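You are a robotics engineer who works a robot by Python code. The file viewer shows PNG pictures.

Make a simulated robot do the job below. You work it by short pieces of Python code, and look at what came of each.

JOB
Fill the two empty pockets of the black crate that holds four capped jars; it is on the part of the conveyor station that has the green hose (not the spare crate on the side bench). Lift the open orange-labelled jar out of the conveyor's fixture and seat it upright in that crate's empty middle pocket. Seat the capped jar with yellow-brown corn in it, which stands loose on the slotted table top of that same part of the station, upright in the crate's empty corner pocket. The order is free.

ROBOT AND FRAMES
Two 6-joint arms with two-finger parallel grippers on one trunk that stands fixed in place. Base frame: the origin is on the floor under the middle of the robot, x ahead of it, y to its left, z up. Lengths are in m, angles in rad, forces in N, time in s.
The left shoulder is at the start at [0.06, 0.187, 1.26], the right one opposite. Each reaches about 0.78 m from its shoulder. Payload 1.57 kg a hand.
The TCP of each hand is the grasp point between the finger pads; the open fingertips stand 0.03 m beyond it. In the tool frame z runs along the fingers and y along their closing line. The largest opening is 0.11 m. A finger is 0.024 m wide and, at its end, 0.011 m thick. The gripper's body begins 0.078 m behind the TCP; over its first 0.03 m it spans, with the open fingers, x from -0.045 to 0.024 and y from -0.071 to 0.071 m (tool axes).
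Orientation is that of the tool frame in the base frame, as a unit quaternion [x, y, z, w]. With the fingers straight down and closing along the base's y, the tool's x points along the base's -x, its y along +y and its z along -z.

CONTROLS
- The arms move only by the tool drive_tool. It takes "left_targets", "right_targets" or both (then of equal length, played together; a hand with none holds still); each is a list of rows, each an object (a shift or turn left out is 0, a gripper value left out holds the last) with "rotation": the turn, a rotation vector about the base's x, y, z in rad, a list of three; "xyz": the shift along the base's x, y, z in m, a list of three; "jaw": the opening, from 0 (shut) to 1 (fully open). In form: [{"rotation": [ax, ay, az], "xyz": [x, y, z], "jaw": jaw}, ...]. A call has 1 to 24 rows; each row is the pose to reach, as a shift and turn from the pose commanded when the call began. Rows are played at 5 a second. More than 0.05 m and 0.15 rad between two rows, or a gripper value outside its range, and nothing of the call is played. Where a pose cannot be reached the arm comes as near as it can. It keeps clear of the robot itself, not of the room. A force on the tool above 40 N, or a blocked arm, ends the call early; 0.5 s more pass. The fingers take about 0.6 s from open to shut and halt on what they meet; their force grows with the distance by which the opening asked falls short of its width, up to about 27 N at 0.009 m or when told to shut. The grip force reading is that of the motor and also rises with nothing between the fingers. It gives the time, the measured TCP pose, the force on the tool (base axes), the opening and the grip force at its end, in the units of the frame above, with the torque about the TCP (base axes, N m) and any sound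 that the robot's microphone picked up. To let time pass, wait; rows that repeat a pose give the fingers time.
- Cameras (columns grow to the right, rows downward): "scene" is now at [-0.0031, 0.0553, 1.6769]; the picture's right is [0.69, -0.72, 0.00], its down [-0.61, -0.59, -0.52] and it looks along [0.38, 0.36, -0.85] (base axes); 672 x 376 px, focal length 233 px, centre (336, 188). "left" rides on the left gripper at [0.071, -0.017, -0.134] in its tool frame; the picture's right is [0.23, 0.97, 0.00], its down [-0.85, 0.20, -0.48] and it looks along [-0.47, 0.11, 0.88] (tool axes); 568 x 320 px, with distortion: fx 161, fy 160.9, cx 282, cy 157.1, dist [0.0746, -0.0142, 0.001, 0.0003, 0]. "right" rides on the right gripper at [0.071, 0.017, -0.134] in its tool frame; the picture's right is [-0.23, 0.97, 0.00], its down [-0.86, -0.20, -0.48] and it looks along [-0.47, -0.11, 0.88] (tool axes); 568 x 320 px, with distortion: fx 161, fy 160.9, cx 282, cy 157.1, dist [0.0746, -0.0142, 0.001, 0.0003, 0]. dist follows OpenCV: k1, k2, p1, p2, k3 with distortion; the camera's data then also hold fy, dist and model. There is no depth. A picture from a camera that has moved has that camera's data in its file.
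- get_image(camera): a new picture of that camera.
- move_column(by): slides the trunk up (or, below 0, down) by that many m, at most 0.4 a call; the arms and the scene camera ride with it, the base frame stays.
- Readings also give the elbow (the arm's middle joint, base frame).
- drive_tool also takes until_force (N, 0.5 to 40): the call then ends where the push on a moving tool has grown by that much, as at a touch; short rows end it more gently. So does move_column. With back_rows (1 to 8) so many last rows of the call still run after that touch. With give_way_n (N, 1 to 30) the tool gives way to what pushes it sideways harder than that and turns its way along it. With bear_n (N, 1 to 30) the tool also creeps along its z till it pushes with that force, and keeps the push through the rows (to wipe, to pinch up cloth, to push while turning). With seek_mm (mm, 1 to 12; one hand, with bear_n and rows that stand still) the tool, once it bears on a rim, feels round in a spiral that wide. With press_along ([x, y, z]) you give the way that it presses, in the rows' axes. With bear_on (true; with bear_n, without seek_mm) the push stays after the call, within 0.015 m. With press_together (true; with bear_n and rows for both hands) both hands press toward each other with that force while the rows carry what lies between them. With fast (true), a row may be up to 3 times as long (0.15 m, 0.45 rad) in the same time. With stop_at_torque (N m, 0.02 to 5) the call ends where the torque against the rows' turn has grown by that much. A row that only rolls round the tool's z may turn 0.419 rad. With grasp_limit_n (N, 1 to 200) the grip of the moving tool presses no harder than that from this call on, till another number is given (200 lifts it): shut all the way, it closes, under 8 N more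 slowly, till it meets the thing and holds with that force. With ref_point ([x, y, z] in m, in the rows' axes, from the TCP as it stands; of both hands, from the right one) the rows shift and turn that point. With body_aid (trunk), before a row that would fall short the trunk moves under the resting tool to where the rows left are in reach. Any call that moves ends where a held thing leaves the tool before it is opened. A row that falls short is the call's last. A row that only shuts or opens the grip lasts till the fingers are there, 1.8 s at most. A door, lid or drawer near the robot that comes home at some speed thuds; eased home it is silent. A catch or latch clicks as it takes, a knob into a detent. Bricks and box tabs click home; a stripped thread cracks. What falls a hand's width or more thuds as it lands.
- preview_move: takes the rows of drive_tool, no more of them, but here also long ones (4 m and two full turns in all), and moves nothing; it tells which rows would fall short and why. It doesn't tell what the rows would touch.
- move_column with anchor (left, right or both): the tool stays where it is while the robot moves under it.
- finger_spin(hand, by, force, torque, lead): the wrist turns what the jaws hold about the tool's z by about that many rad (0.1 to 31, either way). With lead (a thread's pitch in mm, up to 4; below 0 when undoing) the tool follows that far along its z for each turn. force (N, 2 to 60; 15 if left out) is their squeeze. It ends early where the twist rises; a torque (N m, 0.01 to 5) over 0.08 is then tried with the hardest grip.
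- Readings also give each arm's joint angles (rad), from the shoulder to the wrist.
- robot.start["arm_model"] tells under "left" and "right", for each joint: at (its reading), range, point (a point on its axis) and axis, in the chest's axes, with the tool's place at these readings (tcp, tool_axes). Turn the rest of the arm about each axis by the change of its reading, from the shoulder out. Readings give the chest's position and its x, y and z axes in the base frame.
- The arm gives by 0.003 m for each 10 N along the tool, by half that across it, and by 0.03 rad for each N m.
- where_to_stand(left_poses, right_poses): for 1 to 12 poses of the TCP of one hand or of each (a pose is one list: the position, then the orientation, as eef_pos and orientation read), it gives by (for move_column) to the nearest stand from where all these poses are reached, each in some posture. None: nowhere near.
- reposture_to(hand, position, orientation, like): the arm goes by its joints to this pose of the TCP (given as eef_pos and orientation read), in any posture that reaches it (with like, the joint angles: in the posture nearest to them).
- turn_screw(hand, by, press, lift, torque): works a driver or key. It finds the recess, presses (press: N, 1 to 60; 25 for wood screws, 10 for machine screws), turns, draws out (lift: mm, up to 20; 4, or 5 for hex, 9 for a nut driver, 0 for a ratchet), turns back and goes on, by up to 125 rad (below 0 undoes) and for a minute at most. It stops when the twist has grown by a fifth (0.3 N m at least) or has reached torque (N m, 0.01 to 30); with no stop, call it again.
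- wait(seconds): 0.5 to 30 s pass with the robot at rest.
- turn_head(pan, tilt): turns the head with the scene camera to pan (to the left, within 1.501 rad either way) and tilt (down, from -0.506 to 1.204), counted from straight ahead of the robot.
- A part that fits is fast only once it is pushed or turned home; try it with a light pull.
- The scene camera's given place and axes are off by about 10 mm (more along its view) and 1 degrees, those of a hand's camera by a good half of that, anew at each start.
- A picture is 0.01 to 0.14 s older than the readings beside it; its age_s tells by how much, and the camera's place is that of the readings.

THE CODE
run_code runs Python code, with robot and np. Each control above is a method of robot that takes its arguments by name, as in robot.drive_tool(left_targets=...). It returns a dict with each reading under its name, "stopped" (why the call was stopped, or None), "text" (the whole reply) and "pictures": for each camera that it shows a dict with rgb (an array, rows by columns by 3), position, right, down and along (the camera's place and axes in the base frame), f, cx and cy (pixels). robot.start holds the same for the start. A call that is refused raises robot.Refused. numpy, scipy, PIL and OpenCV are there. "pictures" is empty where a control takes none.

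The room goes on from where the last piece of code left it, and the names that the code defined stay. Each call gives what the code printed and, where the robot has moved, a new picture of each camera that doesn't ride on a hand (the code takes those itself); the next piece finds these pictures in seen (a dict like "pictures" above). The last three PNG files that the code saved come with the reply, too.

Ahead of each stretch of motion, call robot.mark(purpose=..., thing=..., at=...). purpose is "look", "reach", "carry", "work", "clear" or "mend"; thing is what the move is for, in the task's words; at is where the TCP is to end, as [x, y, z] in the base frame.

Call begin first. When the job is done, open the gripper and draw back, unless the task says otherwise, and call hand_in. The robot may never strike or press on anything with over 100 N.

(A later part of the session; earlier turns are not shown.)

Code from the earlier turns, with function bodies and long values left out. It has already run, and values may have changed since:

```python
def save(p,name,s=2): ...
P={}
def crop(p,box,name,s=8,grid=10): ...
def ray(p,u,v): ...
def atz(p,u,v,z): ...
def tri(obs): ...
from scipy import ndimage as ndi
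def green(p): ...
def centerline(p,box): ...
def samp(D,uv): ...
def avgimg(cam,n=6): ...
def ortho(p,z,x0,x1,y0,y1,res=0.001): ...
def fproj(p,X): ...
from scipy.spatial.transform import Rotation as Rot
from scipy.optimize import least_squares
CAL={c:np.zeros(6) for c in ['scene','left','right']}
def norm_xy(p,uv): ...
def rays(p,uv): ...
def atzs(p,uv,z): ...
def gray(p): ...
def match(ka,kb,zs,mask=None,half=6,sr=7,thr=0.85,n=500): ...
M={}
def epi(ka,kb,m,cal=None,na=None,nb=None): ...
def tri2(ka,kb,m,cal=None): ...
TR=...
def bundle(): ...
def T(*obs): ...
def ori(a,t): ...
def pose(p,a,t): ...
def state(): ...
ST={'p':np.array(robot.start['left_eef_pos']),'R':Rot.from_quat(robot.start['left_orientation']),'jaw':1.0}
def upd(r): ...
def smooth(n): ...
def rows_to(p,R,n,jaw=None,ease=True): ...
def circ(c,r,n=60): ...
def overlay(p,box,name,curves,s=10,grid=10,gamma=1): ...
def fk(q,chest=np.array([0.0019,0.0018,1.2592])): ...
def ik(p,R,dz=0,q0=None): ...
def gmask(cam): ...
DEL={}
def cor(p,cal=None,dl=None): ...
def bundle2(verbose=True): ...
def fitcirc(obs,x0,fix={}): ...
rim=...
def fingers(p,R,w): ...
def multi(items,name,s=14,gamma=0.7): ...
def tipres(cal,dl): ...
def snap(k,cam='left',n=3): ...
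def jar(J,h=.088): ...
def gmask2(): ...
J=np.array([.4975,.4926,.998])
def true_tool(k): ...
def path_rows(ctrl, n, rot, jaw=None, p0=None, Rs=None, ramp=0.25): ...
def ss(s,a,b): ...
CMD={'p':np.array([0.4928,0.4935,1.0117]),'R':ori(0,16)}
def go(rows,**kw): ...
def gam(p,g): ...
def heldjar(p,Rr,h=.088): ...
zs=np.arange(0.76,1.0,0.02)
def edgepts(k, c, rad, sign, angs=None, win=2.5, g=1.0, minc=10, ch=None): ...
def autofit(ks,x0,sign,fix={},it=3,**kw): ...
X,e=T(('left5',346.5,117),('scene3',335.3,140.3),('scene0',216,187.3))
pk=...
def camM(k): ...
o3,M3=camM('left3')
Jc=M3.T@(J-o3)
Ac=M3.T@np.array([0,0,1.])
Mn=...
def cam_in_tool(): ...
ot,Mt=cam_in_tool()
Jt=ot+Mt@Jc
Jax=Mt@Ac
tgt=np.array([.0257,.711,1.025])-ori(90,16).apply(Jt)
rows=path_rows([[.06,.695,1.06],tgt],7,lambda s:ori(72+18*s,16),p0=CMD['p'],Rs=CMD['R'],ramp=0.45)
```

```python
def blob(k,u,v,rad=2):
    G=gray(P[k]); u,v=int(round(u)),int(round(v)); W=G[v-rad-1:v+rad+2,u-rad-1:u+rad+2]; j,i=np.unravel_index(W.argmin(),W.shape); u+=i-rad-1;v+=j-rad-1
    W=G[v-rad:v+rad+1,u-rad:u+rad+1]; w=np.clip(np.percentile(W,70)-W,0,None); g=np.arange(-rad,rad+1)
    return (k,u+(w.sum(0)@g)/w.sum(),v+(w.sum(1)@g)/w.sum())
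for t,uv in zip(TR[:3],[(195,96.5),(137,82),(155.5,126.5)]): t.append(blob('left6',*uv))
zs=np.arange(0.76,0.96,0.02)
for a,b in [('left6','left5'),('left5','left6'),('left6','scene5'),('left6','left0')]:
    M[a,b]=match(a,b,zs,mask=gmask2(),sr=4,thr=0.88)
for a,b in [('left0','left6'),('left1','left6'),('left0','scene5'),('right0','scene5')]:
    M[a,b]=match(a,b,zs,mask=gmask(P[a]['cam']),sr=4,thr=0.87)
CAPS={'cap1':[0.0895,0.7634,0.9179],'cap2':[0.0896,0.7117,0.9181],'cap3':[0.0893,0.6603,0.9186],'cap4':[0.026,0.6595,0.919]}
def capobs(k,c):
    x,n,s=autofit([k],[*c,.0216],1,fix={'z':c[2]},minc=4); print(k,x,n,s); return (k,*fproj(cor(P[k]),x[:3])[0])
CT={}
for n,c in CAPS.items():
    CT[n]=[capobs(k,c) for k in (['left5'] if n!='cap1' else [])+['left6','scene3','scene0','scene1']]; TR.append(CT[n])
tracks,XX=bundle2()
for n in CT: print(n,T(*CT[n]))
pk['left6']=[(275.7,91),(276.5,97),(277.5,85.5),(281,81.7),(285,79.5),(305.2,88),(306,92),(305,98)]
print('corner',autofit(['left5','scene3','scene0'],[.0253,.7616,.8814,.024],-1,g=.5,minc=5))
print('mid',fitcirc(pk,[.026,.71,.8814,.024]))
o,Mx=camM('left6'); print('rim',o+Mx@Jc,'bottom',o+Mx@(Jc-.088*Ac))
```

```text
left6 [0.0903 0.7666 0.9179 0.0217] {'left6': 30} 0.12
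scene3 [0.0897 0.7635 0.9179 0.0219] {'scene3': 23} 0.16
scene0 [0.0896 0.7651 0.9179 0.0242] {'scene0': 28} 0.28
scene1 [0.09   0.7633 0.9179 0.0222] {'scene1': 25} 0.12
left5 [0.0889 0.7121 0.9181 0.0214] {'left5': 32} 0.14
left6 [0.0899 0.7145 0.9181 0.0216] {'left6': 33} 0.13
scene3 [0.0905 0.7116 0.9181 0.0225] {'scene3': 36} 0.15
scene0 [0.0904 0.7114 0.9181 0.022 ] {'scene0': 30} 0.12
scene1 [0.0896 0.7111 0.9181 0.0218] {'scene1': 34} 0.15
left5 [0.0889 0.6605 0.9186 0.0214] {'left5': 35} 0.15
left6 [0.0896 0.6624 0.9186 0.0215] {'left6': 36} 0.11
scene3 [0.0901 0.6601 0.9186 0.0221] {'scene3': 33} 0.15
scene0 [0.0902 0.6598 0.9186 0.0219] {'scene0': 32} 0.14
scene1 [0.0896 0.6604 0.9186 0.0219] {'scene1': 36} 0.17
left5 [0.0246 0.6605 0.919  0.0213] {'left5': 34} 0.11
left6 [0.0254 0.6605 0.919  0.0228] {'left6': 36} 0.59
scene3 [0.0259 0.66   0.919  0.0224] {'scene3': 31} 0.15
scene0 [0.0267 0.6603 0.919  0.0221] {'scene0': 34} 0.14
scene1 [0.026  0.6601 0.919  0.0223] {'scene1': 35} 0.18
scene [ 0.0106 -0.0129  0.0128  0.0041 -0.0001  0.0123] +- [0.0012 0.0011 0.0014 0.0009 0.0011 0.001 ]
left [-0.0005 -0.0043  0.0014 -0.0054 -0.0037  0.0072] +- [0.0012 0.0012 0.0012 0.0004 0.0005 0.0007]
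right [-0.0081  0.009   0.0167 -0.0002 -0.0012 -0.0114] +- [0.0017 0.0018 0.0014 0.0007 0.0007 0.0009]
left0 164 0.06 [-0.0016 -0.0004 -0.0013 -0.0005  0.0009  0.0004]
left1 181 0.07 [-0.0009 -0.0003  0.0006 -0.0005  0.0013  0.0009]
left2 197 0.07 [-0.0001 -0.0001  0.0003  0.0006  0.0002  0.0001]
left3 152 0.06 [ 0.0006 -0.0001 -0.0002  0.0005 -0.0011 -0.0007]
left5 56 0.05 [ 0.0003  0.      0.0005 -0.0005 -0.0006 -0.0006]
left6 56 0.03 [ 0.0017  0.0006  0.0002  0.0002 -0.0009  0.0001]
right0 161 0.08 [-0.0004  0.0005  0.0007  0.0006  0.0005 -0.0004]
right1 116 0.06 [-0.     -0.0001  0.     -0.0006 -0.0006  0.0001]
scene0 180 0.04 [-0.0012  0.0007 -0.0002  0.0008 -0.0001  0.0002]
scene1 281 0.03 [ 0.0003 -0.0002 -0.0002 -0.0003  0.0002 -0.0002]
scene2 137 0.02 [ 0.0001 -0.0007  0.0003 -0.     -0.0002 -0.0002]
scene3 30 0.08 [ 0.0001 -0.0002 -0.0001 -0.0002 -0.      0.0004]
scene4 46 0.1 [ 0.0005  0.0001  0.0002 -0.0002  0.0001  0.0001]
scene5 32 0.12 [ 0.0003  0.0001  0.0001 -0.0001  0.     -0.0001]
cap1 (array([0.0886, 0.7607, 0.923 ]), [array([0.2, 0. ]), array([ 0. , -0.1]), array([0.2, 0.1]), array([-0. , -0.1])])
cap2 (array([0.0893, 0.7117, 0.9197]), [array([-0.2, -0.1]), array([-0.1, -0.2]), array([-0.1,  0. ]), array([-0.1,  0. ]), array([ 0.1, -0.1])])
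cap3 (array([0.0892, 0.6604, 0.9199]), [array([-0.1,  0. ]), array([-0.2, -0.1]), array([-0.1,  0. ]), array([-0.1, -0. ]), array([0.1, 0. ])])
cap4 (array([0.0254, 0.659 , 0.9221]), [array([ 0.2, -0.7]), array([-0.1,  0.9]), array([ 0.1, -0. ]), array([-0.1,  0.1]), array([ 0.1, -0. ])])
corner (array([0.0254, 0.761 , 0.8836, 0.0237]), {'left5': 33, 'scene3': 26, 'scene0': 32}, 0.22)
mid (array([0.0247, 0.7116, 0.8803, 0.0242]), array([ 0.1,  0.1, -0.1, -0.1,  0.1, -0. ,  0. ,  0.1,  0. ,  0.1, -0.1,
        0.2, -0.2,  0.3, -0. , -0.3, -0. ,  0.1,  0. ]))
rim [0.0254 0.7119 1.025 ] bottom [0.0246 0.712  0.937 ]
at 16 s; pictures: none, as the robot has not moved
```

```python
CT['cap4'][1]=capobs('left6',[.0254,.662,.919])
tracks,XX=bundle2(False)
for n in CT: print(n,T(*CT[n]))
print('mid',fitcirc(pk,[.026,.71,.8814,.024])[0])
for k in pk: print(k,fitcirc({k:pk[k]},[.026,.71,.8814,.024],{'z':.882})[0])
o3,M3=camM('left3'); J=fitcirc({k:rim[k] for k in ('left2','left3')},[.495,.494,1.0,.02])[0][:3]; Jc=M3.T@(J-o3); Ac=M3.T@np.array([0,0,1.])
o,Mx=camM('left6'); print('rim',o+Mx@Jc,'bottom',o+Mx@(Jc-.088*Ac))
Jw=o+Mx@Jc
for h in (.08,.084,.088): print(h,autofit(['left6'],[Jw[0],Jw[1],Jw[2]-h,.0228],1,fix={'z':Jw[2]-h},angs=np.arange(195,350,5)))
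print('label top',autofit(['left6'],[Jw[0],Jw[1],Jw[2]-.026,.0228],-1,fix={'z':Jw[2]-.026},angs=np.arange(195,350,5)))
cs=[circ(Jw,.0181),circ(Jw-[0,0,.026],.0228),circ(o+Mx@(Jc-.086*Ac),.0228),circ([Jw[0],Jw[1],.882],.024)]
overlay(P['left6'],(260,70,320,175),'a.png',cs,12,5,.5)
overlay(P['scene5'],(320,110,360,165),'b.png',cs,20,5,.6)
```

```text
left6 [0.0246 0.661  0.919  0.0215] {'left6': 33} 0.14
scene [ 0.0104 -0.0128  0.013   0.0039 -0.0003  0.0121] +- [0.0012 0.0011 0.0014 0.0009 0.0011 0.001 ]
left [-0.0005 -0.0044  0.0013 -0.0053 -0.0038  0.0071] +- [0.0012 0.0012 0.0012 0.0004 0.0005 0.0007]
right [-0.0081  0.0089  0.0167 -0.0002 -0.0012 -0.0115] +- [0.0017 0.0018 0.0014 0.0007 0.0007 0.0009]
cap1 (array([0.0882, 0.7591, 0.9248]), [array([0.2, 0.1]), array([ 0.1, -0.2]), array([0.2, 0.2]), array([-0. , -0.1])])
cap2 (array([0.0892, 0.7112, 0.9203]), [array([-0.2, -0.2]), array([-0.1,  0. ]), array([-0.1,  0. ]), array([-0.1,  0. ]), array([ 0.1, -0.1])])
cap3 (array([0.089 , 0.6601, 0.9204]), [array([-0. , -0.1]), array([-0.2,  0.1]), array([-0.,  0.]), array([-0.1, -0. ]), array([0.1, 0. ])])
cap4 (array([0.0252, 0.6599, 0.9213]), [array([-0.1, -0.1]), array([-0.2, -0.1]), array([ 0., -0.]), array([-0.1,  0.1]), array([ 0., -0.])])
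mid [0.0248 0.7111 0.8811 0.0241]
left5 [0.0251 0.7107 0.882  0.0241]
left6 [0.0249 0.7107 0.882  0.024 ]
rim [0.0251 0.7115 1.0244] bottom [0.0244 0.7118 0.9364]
0.08 (array([0.0246, 0.7078, 0.9444, 0.0228]), {'left6': 27}, 0.08)
0.084 (array([0.0242, 0.7099, 0.9404, 0.0233]), {'left6': 27}, 0.08)
0.088 (array([0.0237, 0.7121, 0.9364, 0.0238]), {'left6': 27}, 0.09)
label top (array([0.0248, 0.7096, 0.9984, 0.0225]), {'left6': 20}, 0.14)
at 16 s; pictures: a.png, b.png
```

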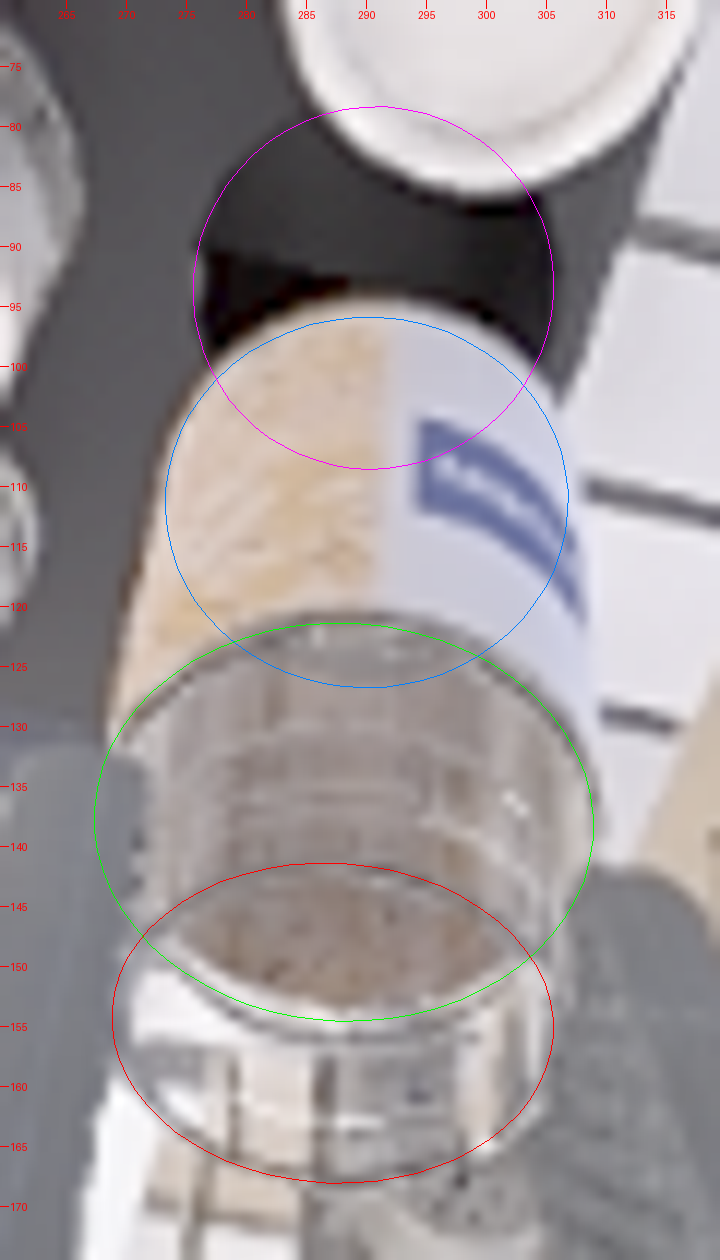

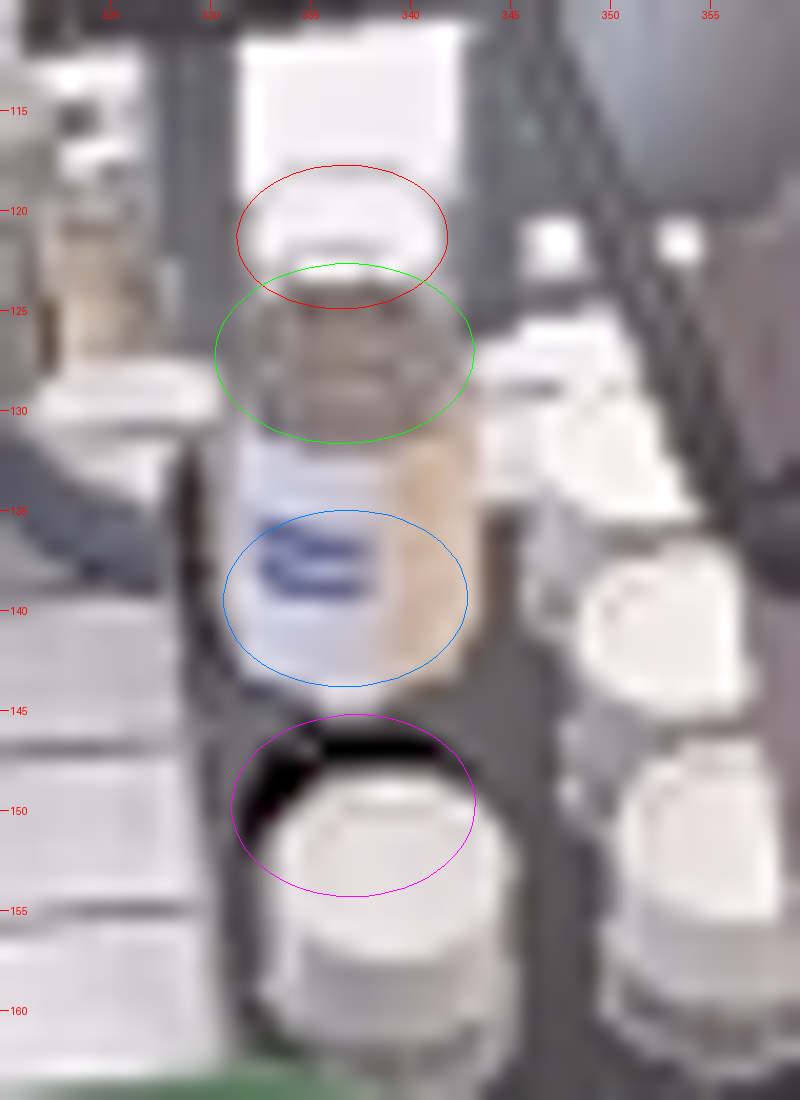

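```python
def rel_rows(d,n,rv=(0,0,0),jaw=None,ease=True):
    rows=[]
    for s in (smooth(n) if ease else np.arange(1,n+1)/n):
        row={'xyz':(np.array(d)*s).tolist(),'rotation':(np.array(rv,float)*s).tolist()}
        if jaw is not None: row['jaw']=jaw
        rows.append(row)
    return rows
r=go(rel_rows([0.0007,-0.0006,-0.045],4))
snap('left7',n=10);snap('scene6','scene',6)
def align(k,ref,names=('cap2','cap3','cap4'),z=.920):
    # shift picture k's camera so that the caps agree with picture ref
    DEL[k]=DEL[ref].copy(); Xs=[];uv=[]
    for n in names:
        c=[CAPS[n][0],CAPS[n][1]+.001,z,.0214]
        a=autofit([ref],c,1,fix={'z':z},minc=4)[0]; b=autofit([k],c,1,fix={'z':z},minc=4); print(n,a,b)
        Xs.append(a[:3]);uv.append(fproj(cor(P[k]),b[0][:3])[0])
    sd=np.r_[[0.002]*3,[0.0012]*3]
    s=least_squares(lambda x:np.r_[(fproj(cor(P[k],None,{k:x*sd}),np.array(Xs))-uv).ravel()/.15,x],np.zeros(6)); DEL[k]=s.x*sd; print(DEL[k],s.fun[:-6]*.15)
align('left7','left6')
o,Mx=camM('left7'); Jw=o+Mx@Jc; print('rim',Jw,'bottom',o+Mx@(Jc-.088*Ac))
cs=[circ(o+Mx@(Jc-.088*Ac),.0228),circ([.0249,.7107,.882],.024)]
overlay(P['left7'],(255,60,330,150),'a.png',cs,12,5,.45);crop(gam(P['left7'],.45),(255,60,330,150),'b.png',12,5)
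crop(P['scene6'],(290,100,410,230),'c.png',7)
```

```text
{'stopped': None, 't': 17.4, 'left_eef_pos': [0.0239, 0.7032, 0.9937], 'left_orientation': [-0.7, 0.701, 0.099, 0.097], 'left_force': [-0.2, -0.6, -0.4], 'left_ft_torque': [0.01, 0.0, -0.01], 'left_width': 0.0372, 'left_grasp_force': 16.0, 'left_joint angles': [1.648, 0.764, 0.0, 1.408, 0.028, 0.689, -0.098], 'left_elbow': [0.0435, 0.4086, 1.3422], "left joints allow a turn about the tool's z of": [2.793, -2.967], 'chest position': [0.0005, 0.0022, 1.16]}
meas-cmd [-0.0025 -0.0005  0.0009] [-0.0013  0.003  -0.001 ]
cap2 [0.0892 0.7113 0.92   0.0213] (array([0.0884, 0.7095, 0.92  , 0.0211]), {'left7': 33}, 0.14)
cap3 [0.0889 0.6601 0.92   0.0213] (array([0.0883, 0.6585, 0.92  , 0.0211]), {'left7': 30}, 0.15)
cap4 [0.0248 0.6603 0.92   0.0214] (array([0.0244, 0.6586, 0.92  , 0.0212]), {'left7': 33}, 0.15)
[ 0.     -0.0006  0.0006 -0.0005 -0.0001  0.0003] [-0.0149 -0.0258  0.0224 -0.031  -0.0171  0.0529]
rim [0.0248 0.71   0.979 ] bottom [0.024  0.7103 0.891 ]
at 17 s; pictures: scene, a.png, b.png, c.png
```

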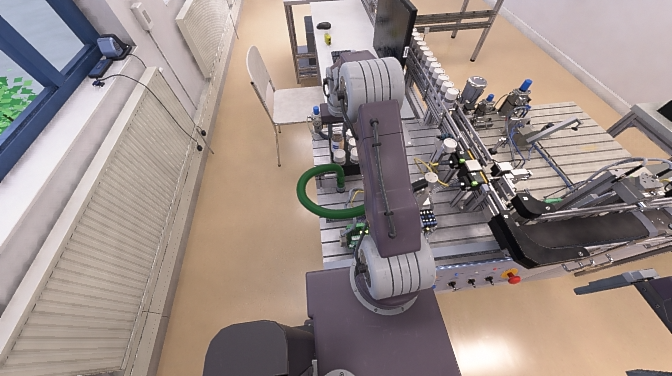

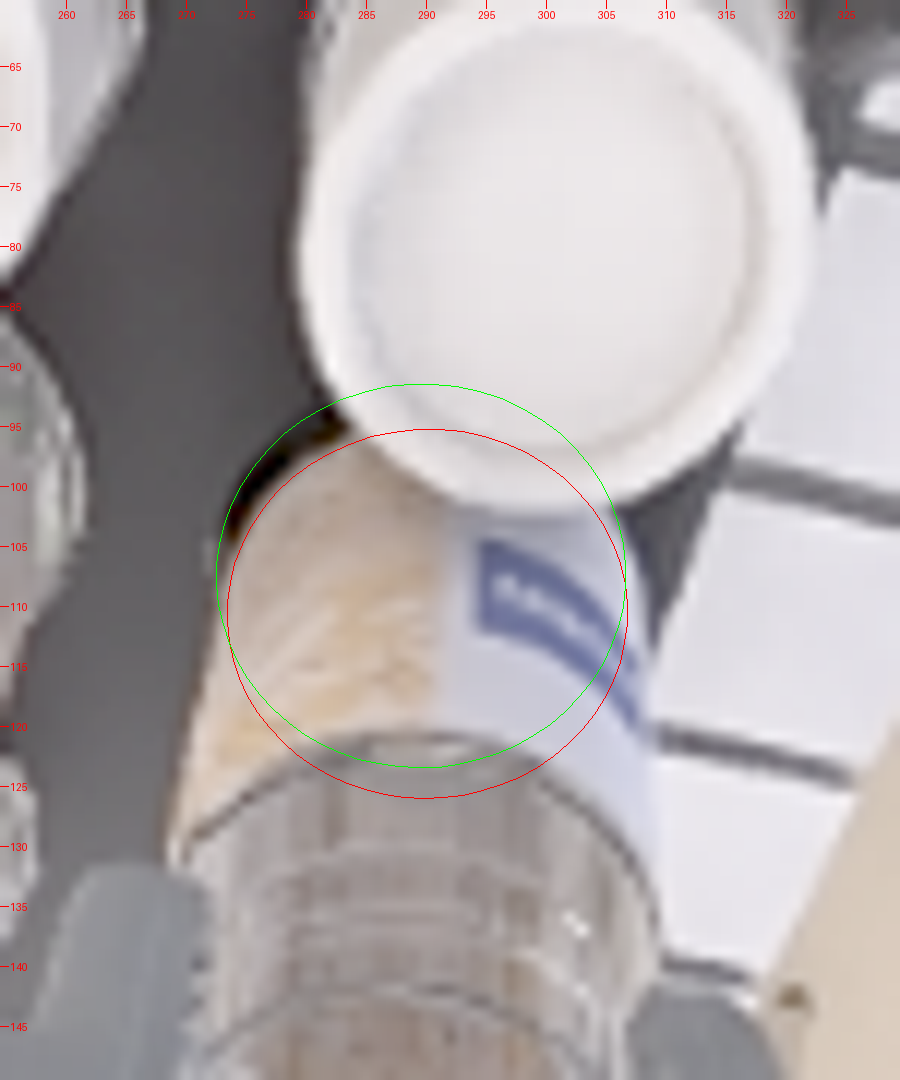

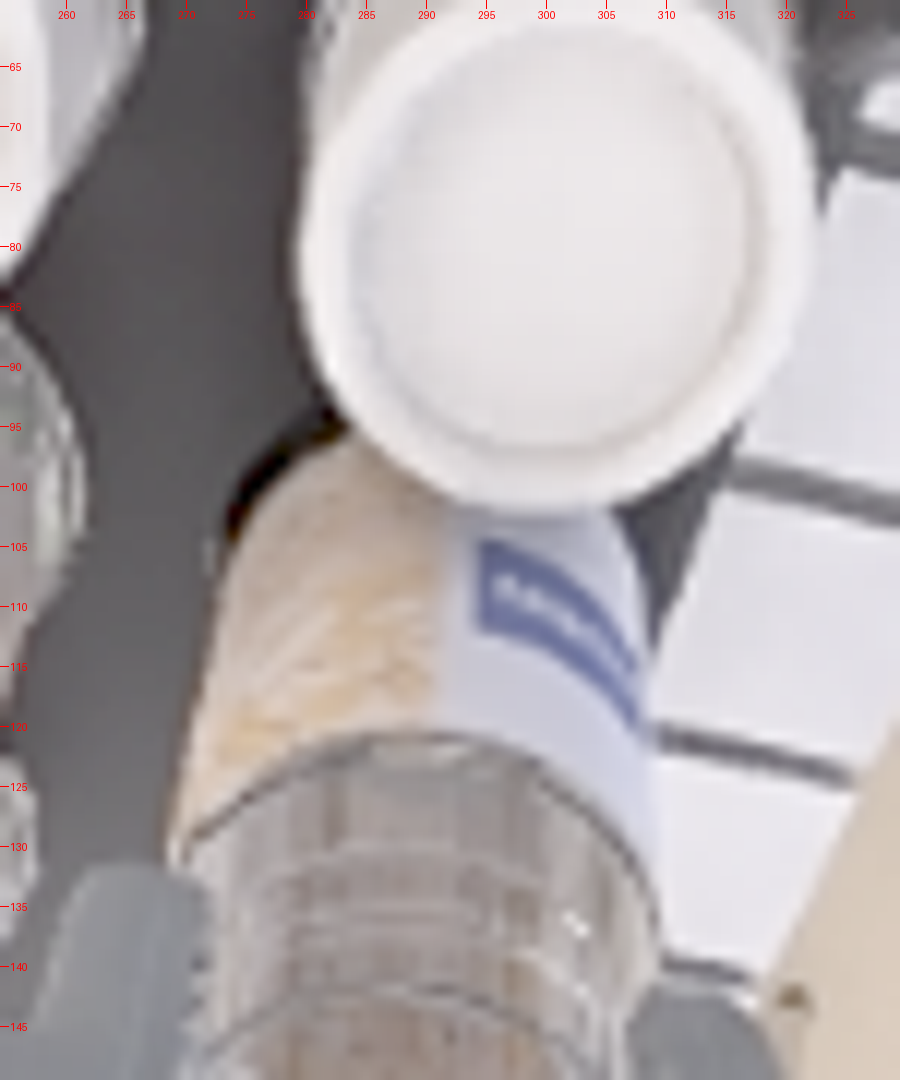

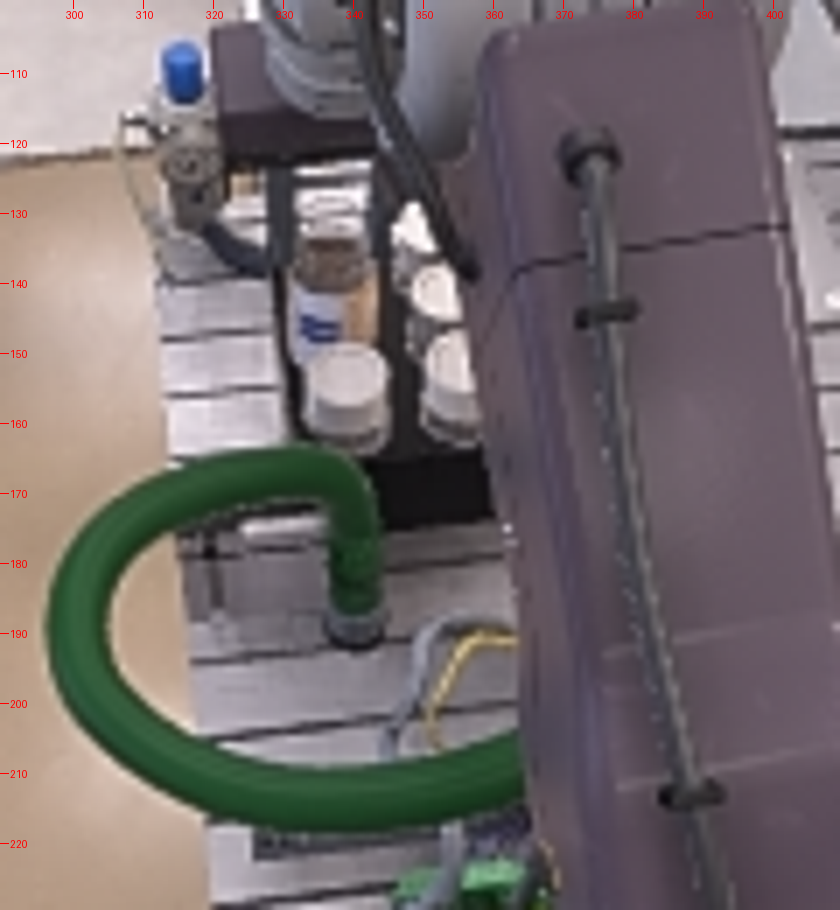

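```python
rows=[{'xyz':[0.001,0.0008,-z]} for z in np.linspace(0.004,0.069,14)]
r=go(rows,until_force=5)
snap('left8',n=6)
save(P['left8'],'a.png');crop(gam(P['left8'],.6),(215,70,350,190),'b.png',8,5)
o,Mx=camM('left8'); print('rim',o+Mx@Jc)
```

```text
{'stopped': "stopped in row 4 (left hand): the force on the tool changed by as much as was asked; the commanded pose now lies on the row's line, as far along as the tool got", 't': 18.7, 'left_eef_pos': [0.026, 0.7047, 0.9852], 'left_orientation': [-0.7, 0.701, 0.098, 0.096], 'left_force': [0.8, 0.2, -0.3], 'left_ft_torque': [0.0, 0.0, 0.02], 'left_width': 0.0372, 'left_grasp_force': 15.4, 'left_joint angles': [1.644, 0.784, 0.0, 1.405, 0.026, 0.675, -0.094], 'left_elbow': [0.0446, 0.4143, 1.3422], "left joints allow a turn about the tool's z of": [2.793, -2.967], 'chest position': [0.0005, 0.0019, 1.16]}
meas-cmd [0. 0. 0.] [0. 0. 0.]
rim [0.0265 0.711  0.9724]
at 19 s; pictures: scene, a.png, b.png
```

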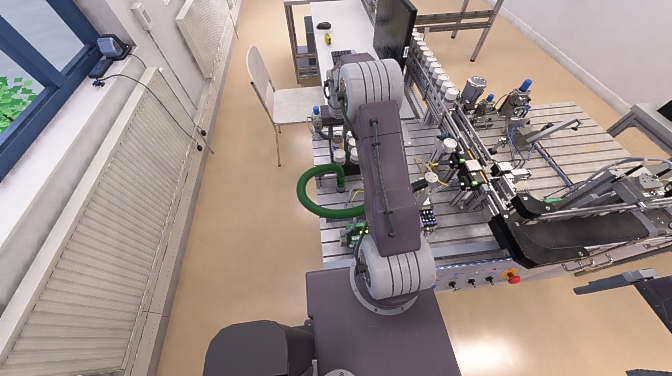

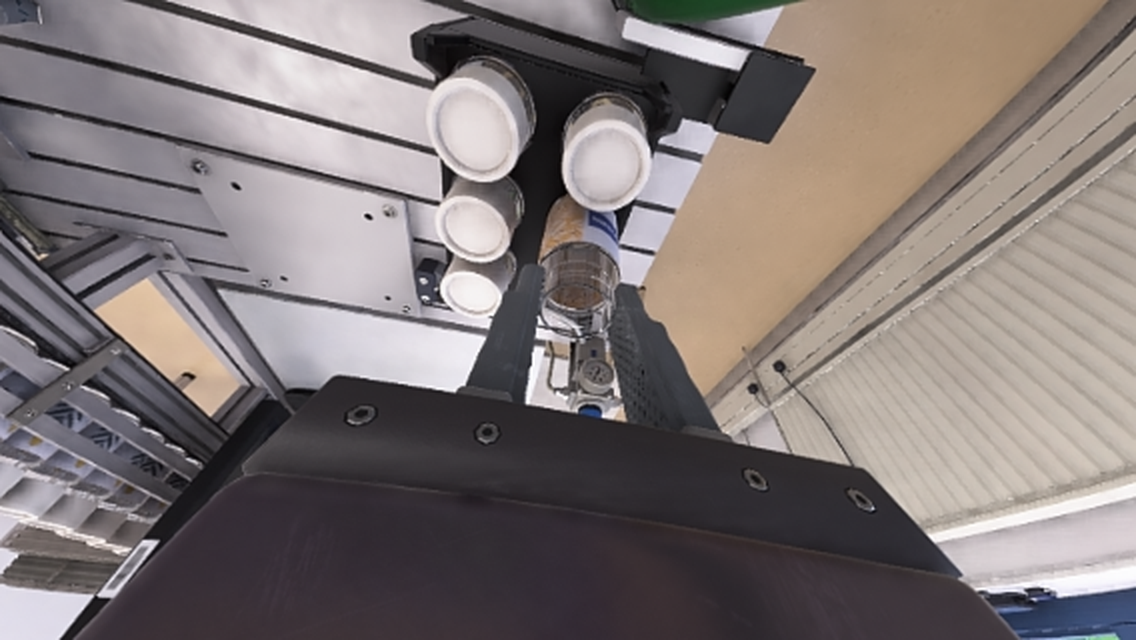

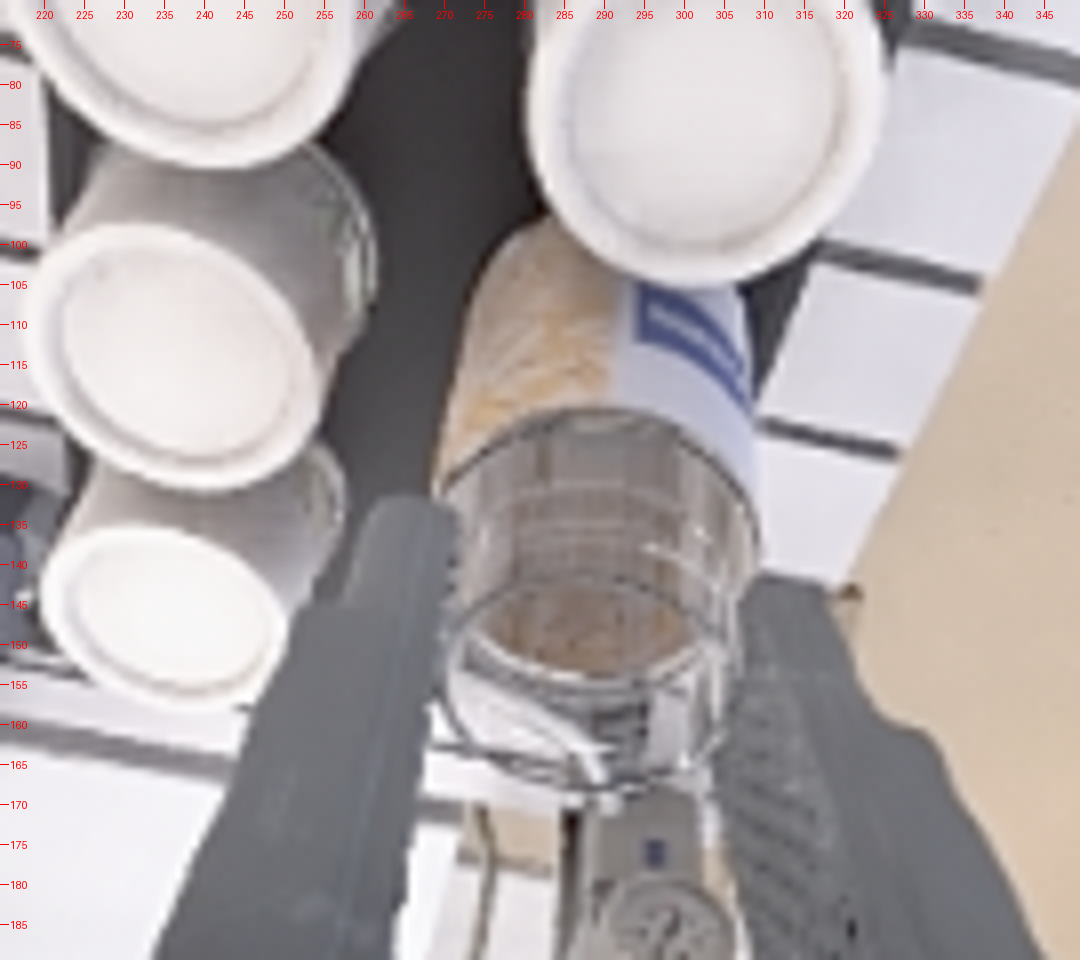

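```python
print(r['text'])
snap('left8',n=16);snap('scene7','scene',10)
align('left8','left6')
o,Mx=camM('left8'); Jw=o+Mx@Jc; print('rim',Jw,'bottom',o+Mx@(Jc-.088*Ac))
cs=[circ(o+Mx@(Jc-.088*Ac),.0228),circ([.0249,.7107,.882],.024)]
overlay(P['left8'],(265,85,315,125),'a.png',cs,20,5,.45)
multi([(P['left5'],(265,85,315,125)),(P['left6'],(265,85,315,125)),(P['left7'],(265,85,315,125)),(P['left8'],(265,85,315,125))],'b.png',12,.45)
multi([(P['scene5'],(325,130,355,160)),(P['scene7'],(325,130,355,160))],'c.png',20,.5)
```

```text
t: 18.7
left_eef_pos: [0.026, 0.7047, 0.9852]
left_orientation: [-0.7, 0.701, 0.098, 0.096]
left_force: [0.8, 0.2, -0.3]
left_ft_torque: [0.0, 0.0, 0.02]
left_width: 0.0372
left_grasp_force: 15.4
left_joint angles: [1.644, 0.784, 0.0, 1.405, 0.026, 0.675, -0.094]
left_elbow: [0.0446, 0.4143, 1.3422]
right_eef_pos: [0.4041, 0.0481, 1.1259]
right_orientation: [0.001, 1.0, 0.0, -0.001]
right_force: [-0.2, -0.2, 0.5]
right_ft_torque: [0.0, 0.01, 0.01]
right_width: 0.1101
right_grasp_force: 0.0
right_joint angles: [-0.597, 0.487, 0.0, 1.325, 0.0, 1.332, 0.599]
right_elbow: [0.1963, -0.0966, 1.3972]
left joints allow a turn about the tool's z of: [2.793, -2.967]
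trunk travel left (down, up): [-0.688, 0.302]
chest position: [0.0005, 0.0019, 1.16]
chest axes: [[1.0, 0.0, 0.0], [0.0, 1.0, -0.0017], [0.0, 0.0017, 1.0]]
head pan, tilt: [1.45, 1.0]
stopped in row 4 (left hand): the force on the tool changed by as much as was asked; the commanded pose now lies on the row's line, as far along as the tool got
cap2 [0.0892 0.7113 0.92   0.0213] (array([0.0897, 0.7108, 0.92  , 0.0213]), {'left8': 29}, 0.08)
cap3 [0.0889 0.6601 0.92   0.0213] (array([0.0895, 0.6595, 0.92  , 0.0212]), {'left8': 32}, 0.13)
cap4 [0.0248 0.6603 0.92   0.0214] (array([0.0252, 0.6595, 0.92  , 0.0214]), {'left8': 35}, 0.2)
[ 0.0005 -0.0001  0.0013  0.0005 -0.001   0.0009] [ 0.04   -0.0518  0.017  -0.0641 -0.0418  0.0953]
rim [0.0261 0.7108 0.971 ] bottom [0.0254 0.7109 0.883 ]
at 19 s; pictures: a.png, b.png, c.png
```

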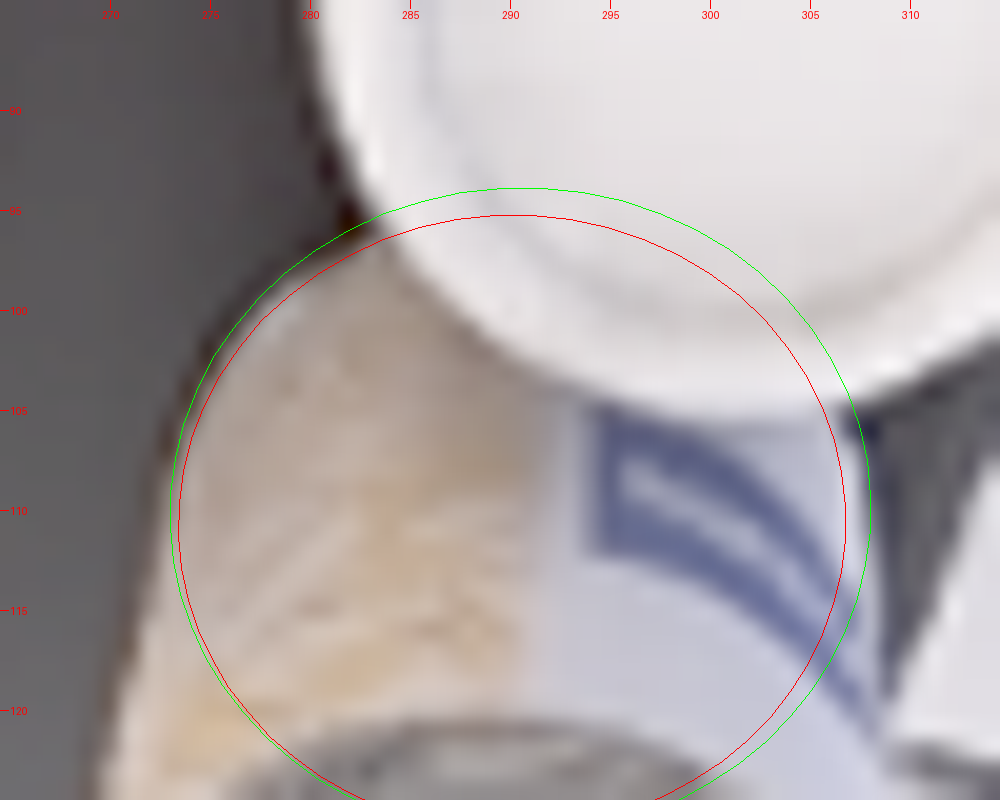

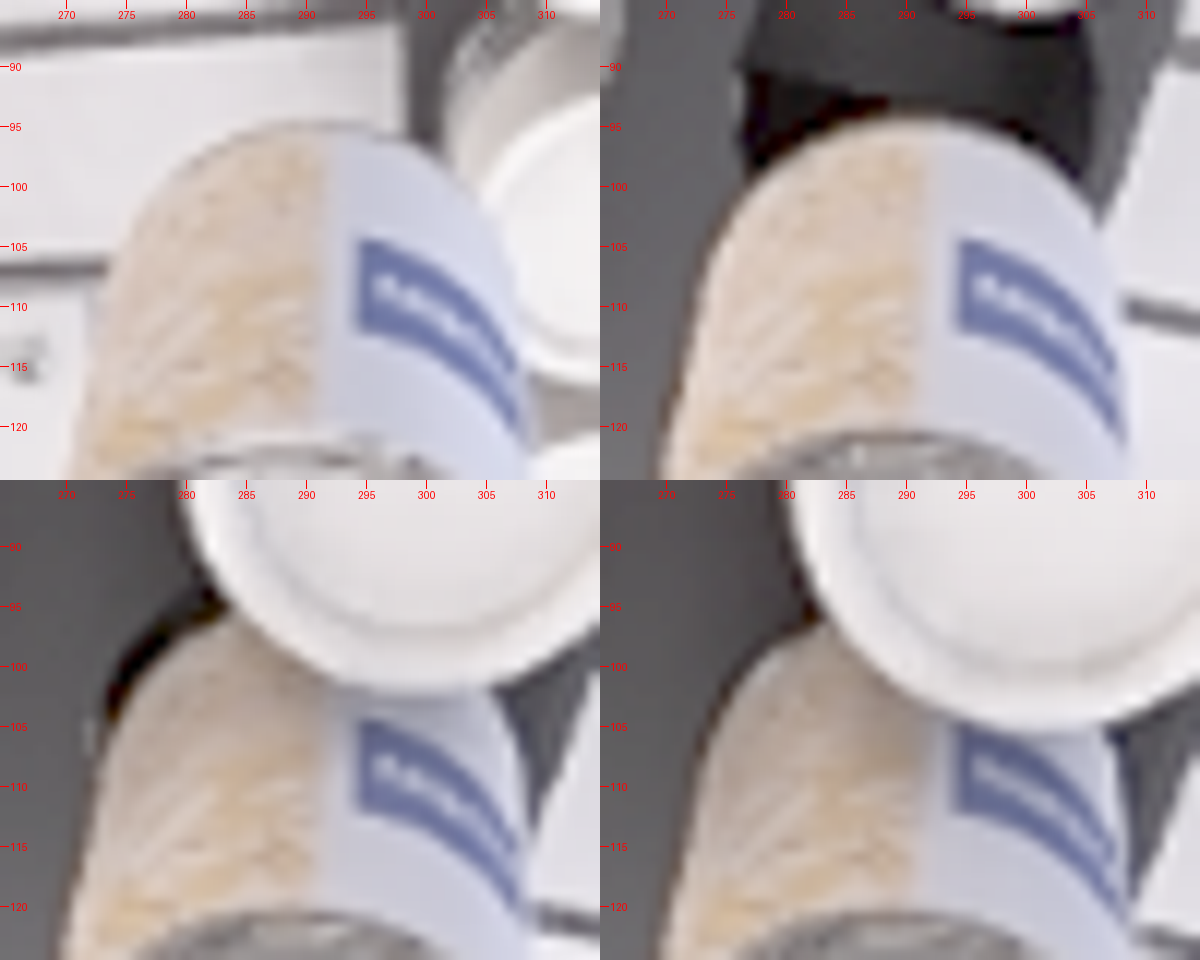

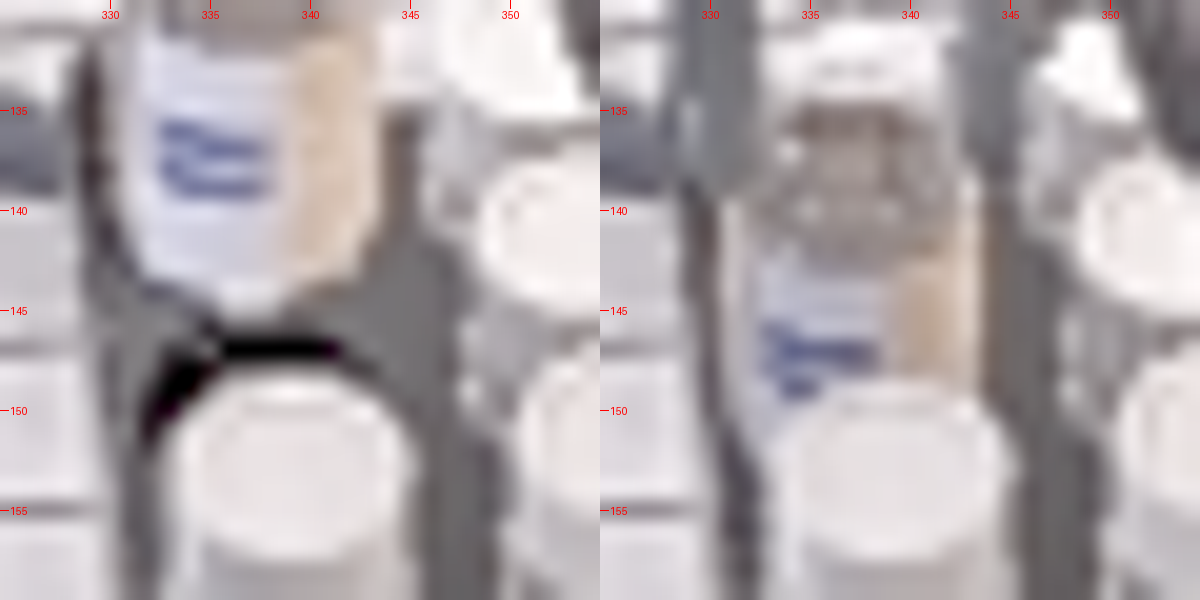

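```python
def reg(ka,kb,box,f=None):
    f=f or gray
    A,B=ndi.gaussian_filter(f(P[ka]),.6),ndi.gaussian_filter(f(P[kb]),.6); V,U=np.mgrid[box[1]:box[3],box[0]:box[2]]; a=A[V,U].ravel()
    def r_(x):
        b=ndi.map_coordinates(B,[V.ravel()+x[1],U.ravel()+x[0]],order=3); u=U.ravel()-U.mean();v=V.ravel()-V.mean(); G=np.c_[b,b*u,b*v,np.ones_like(b),u,v]
        return G@np.linalg.lstsq(G,a,rcond=None)[0]-a
    s=least_squares(r_,[0.1,0.1],diff_step=.1); return s.x,np.std(s.fun)
br=lambda p:p['rgb'][...,2].astype(float)-p['rgb'][...,0]
for a,b in [('left4','left6'),('left5','left6'),('left6','left7'),('left7','left8')]:
    print(a,b,'label',reg(a,b,(292,108,305,119)),'edge',reg(a,b,(286,108,293,119),br),'labeltop',reg(a,b,(272,119,284,127)),reg(a,b,(297,120,306,130)),'finger',reg(a,b,(308,139,320,148)))
# side silhouettes -> jar radius and lateral centre at several depths
def edge_u(k,v,u0,sign):
    G=gray(P[k]); s=np.arange(u0-2.5,u0+2.5,.05); p=ndi.map_coordinates(G,[np.full_like(s,v),s],order=3); d=sign*np.gradient(p); return s[d.argmax()]
for k in ['left6','left7','left8']:
    o,Mx=camM(k); C=cor(P[k]); Jw=o+Mx@Jc; out=[]
    for v,u0,sg in [(106,273.5,1),(112,272,1),(120,270.5,1),(126,269.3,1),(108,307.5,-1),(112,308,-1),(116,308.5,-1)]:
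        d=rays(C,[[edge_u(k,v,u0,sg),v]])[0]; ax=Mx@Ac; n=np.cross(d,ax);n/=np.linalg.norm(n); out.append((Jw-o)@n)
    print(k,np.array(out)*1000)
for k,angs in [('left5',np.arange(0,360,5)),('left6',np.r_[np.arange(-70,15,5),np.arange(165,205,5)]),('left7',np.arange(-60,-10,5))]:
    for g in (1.0,.5):
        e=edgepts(k,np.array([.0249,.7107,.882]),.024,-1,angs=angs,win=1.3,g=g,minc=3); X=atzs(cor(P[k]),e,.882)-[.0249,.7107,.882]
        print(k,g,[(int(round(np.degrees(np.arctan2(x[1],x[0])))),round(float(np.hypot(*x[:2])*1000),1)) for x in X[::2]])
```

```text
left4 left6 label (array([-1.4181, -0.5615]), np.float64(14.879010249783217)) edge (array([ 0.1941, -0.0971]), np.float64(2.5973606716370226)) labeltop (array([0.3326, 0.0464]), np.float64(4.407032866976433)) (array([-0.3322, -0.3467]), np.float64(5.887515034401903)) finger (array([0.0312, 0.2427]), np.float64(13.168504625471869))
left5 left6 label (array([-0.0268, -0.0302]), np.float64(2.2161413330915534)) edge (array([-0.0115,  0.016 ]), np.float64(0.33172724892264926)) labeltop (array([0.1109, 0.0965]), np.float64(6.423433480252286)) (array([-1.6039, -1.2438]), np.float64(8.005469039443977)) finger (array([-0.1441, -0.254 ]), np.float64(21.407350608597152))
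left6 left7 label (array([-0.0088, -0.0089]), np.float64(2.3322498489883228)) edge (array([ 0.0743, -0.156 ]), np.float64(0.9441030198983459)) labeltop (array([ 0.0835, -0.0264]), np.float64(2.405255759158423)) (array([-0.0137,  0.0874]), np.float64(3.455548817256916)) finger (array([1.1534, 1.8589]), np.float64(16.048240091215717))
left7 left8 label (array([-0.185 ,  0.1585]), np.float64(3.7249182458637025)) edge (array([ 0.0837, -0.0632]), np.float64(0.7755000963216631)) labeltop (array([0.0195, 0.0313]), np.float64(2.4065052502788427)) (array([-0.186 , -0.0825]), np.float64(2.0239760846325603)) finger (array([1.0052, 2.8057]), np.float64(16.82412647971349))
left6 [-22.7568 -23.2089 -23.4408 -23.1841  27.1442  27.2136  25.8206]
left7 [-23.0236 -23.2089 -23.4408 -23.1841  24.1364  24.4404  26.8523]
left8 [-23.0236 -23.2089 -23.4408 -23.1841  24.0043  23.8668  24.4747]
left5 1.0 [(0, 24.7), (10, 24.3), (20, 24.7), (30, 24.5), (40, 24.6), (50, 25.0), (60, 24.5), (71, 25.1), (80, 24.6), (90, 24.4), (100, 24.8), (110, 24.6), (120, 24.6), (130, 24.9), (140, 24.4), (150, 24.6), (159, 25.0), (169, 24.7), (179, 24.8), (-171, 24.6), (-160, 24.4), (-150, 24.4), (-140, 22.9), (-120, 24.5), (-111, 23.3), (-100, 24.0), (-75, 24.0), (-65, 24.4), (-55, 24.4), (-45, 24.4), (-35, 24.0), (-25, 24.4), (-15, 24.5), (-5, 24.7)]
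left5 0.5 [(0, 24.3), (10, 24.3), (20, 24.7), (30, 24.3), (40, 24.3), (50, 24.7), (60, 24.3), (71, 25.1), (80, 24.6), (90, 24.4), (100, 25.0), (110, 24.6), (120, 24.2), (130, 24.6), (140, 24.0), (150, 24.4), (160, 24.6), (170, 24.5), (179, 24.7), (-170, 24.3), (-160, 24.3), (-150, 23.9), (-140, 22.9), (-120, 24.5), (-111, 23.3), (-100, 24.0), (-81, 22.5), (-69, 25.2), (-60, 24.2), (-50, 24.0), (-40, 24.4), (-30, 24.2), (-20, 24.5), (-10, 24.9)]
left6 1.0 [(-65, 22.7), (-55, 24.6), (-45, 24.6), (-35, 24.4), (-25, 24.7), (-15, 24.3), (-5, 24.6), (5, 22.9), (175, 24.8), (-175, 24.8), (-165, 23.8)]
left6 0.5 [(-65, 22.7), (-55, 24.7), (-45, 24.6), (-35, 24.3), (-25, 24.6), (-15, 24.3), (-5, 24.3), (5, 22.9), (175, 24.3), (-175, 24.5), (-165, 23.7)]
left7 1.0 [(-60, 22.8), (-50, 23.9), (-40, 24.7), (-30, 24.4), (-20, 24.7)]
left7 0.5 [(-60, 22.8), (-50, 23.9), (-40, 24.5), (-30, 24.0), (-20, 24.3)]
at 19 s; pictures: none, as the robot has not moved
```

```python
def edge_v(k,u,v0,sign,w=2.0):
    G=gray(P[k]); s=np.arange(v0-w,v0+w,.05); p=ndi.map_coordinates(G,[s,np.full_like(s,u)],order=3); d=sign*np.gradient(p); return s[d.argmax()]
print('J',J)
for k,pts in [('right1',[(540,86.2,1),(543,86,1),(546,86,1),(560,87,1),(563,87,1),(510,113,-1),(514,112.7,-1),(518,113.3,-1),(522,114.3,-1),(526,115.3,-1),(530,116,-1)]),('right0',[(481,81.3,1),(490,81.2,1),(493,81.5,1),(459,103,-1),(462,103,-1),(465,103.3,-1),(468,103.7,-1),(471,104,-1)])]:
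    C=cor(P[k]); out=[]
    for u,v0,sg in pts:
        v=edge_v(k,u,v0,sg); d=rays(C,[[u,v]])[0]; n=np.cross(d,[0,0,1]);n/=np.linalg.norm(n); t=((J-C['position'])[:2]@d[:2])/(d[:2]@d[:2]); out.append((round(float((C['position']-J)@n*1000),1),round(float(C['position'][2]+t*d[2]-J[2]),3)))
    print(k,n,out)
print('seam',T(('left3',290.7,120.3),('left2',290.5,106.3),('right0',483,83.5),('right1',549,88.5)))
print('sq',T(('left3',294.6,113.3),('left2',293.5,101.8),('left1',309.5,154.8),('left0',304.6,138),('right0',484.7,80.3),('right1',550,85.8)))
cs=[circ(J,.0181),circ(J-[0,0,.0265],.0233),circ(J-[0,0,.088],.0233)]
overlay(P['right1'],(480,70,568,130),'a.png',cs,14,5,.6)
overlay(P['right0'],(440,70,520,120),'b.png',cs,14,5,.6)
overlay(P['scene0'],(330,125,365,165),'c.png',cs,20,5,.8)
```

```text
J [0.4972 0.4931 0.9978]
right1 [ 0.9073 -0.4206  0.    ] [(-21.8, -0.053), (-22.7, -0.049), (-23.0, -0.046), (-22.5, -0.028), (-22.8, -0.025), (26.6, -0.063), (25.0, -0.058), (24.7, -0.052), (24.5, -0.047), (24.6, -0.041), (24.8, -0.035)]
right0 [ 0.9083 -0.4183  0.    ] [(-22.0, -0.051), (-23.1, -0.034), (-22.9, -0.028), (28.8, -0.065), (26.1, -0.059), (25.0, -0.053), (24.9, -0.046), (24.7, -0.039)]
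seam (array([0.4764, 0.4905, 0.9636]), [array([ 0. , -1.4]), array([ 0. , -0.2]), array([ 1. , -0.3]), array([-1. ,  1.1])])
sq (array([0.4708, 0.4928, 0.9613]), [array([-0.3,  0.3]), array([-0.1, -0. ]), array([0.2, 0.1]), array([-0.1,  0.1]), array([ 0.3, -0.2]), array([-0.6, -0.2])])
at 19 s; pictures: a.png, b.png, c.png
```

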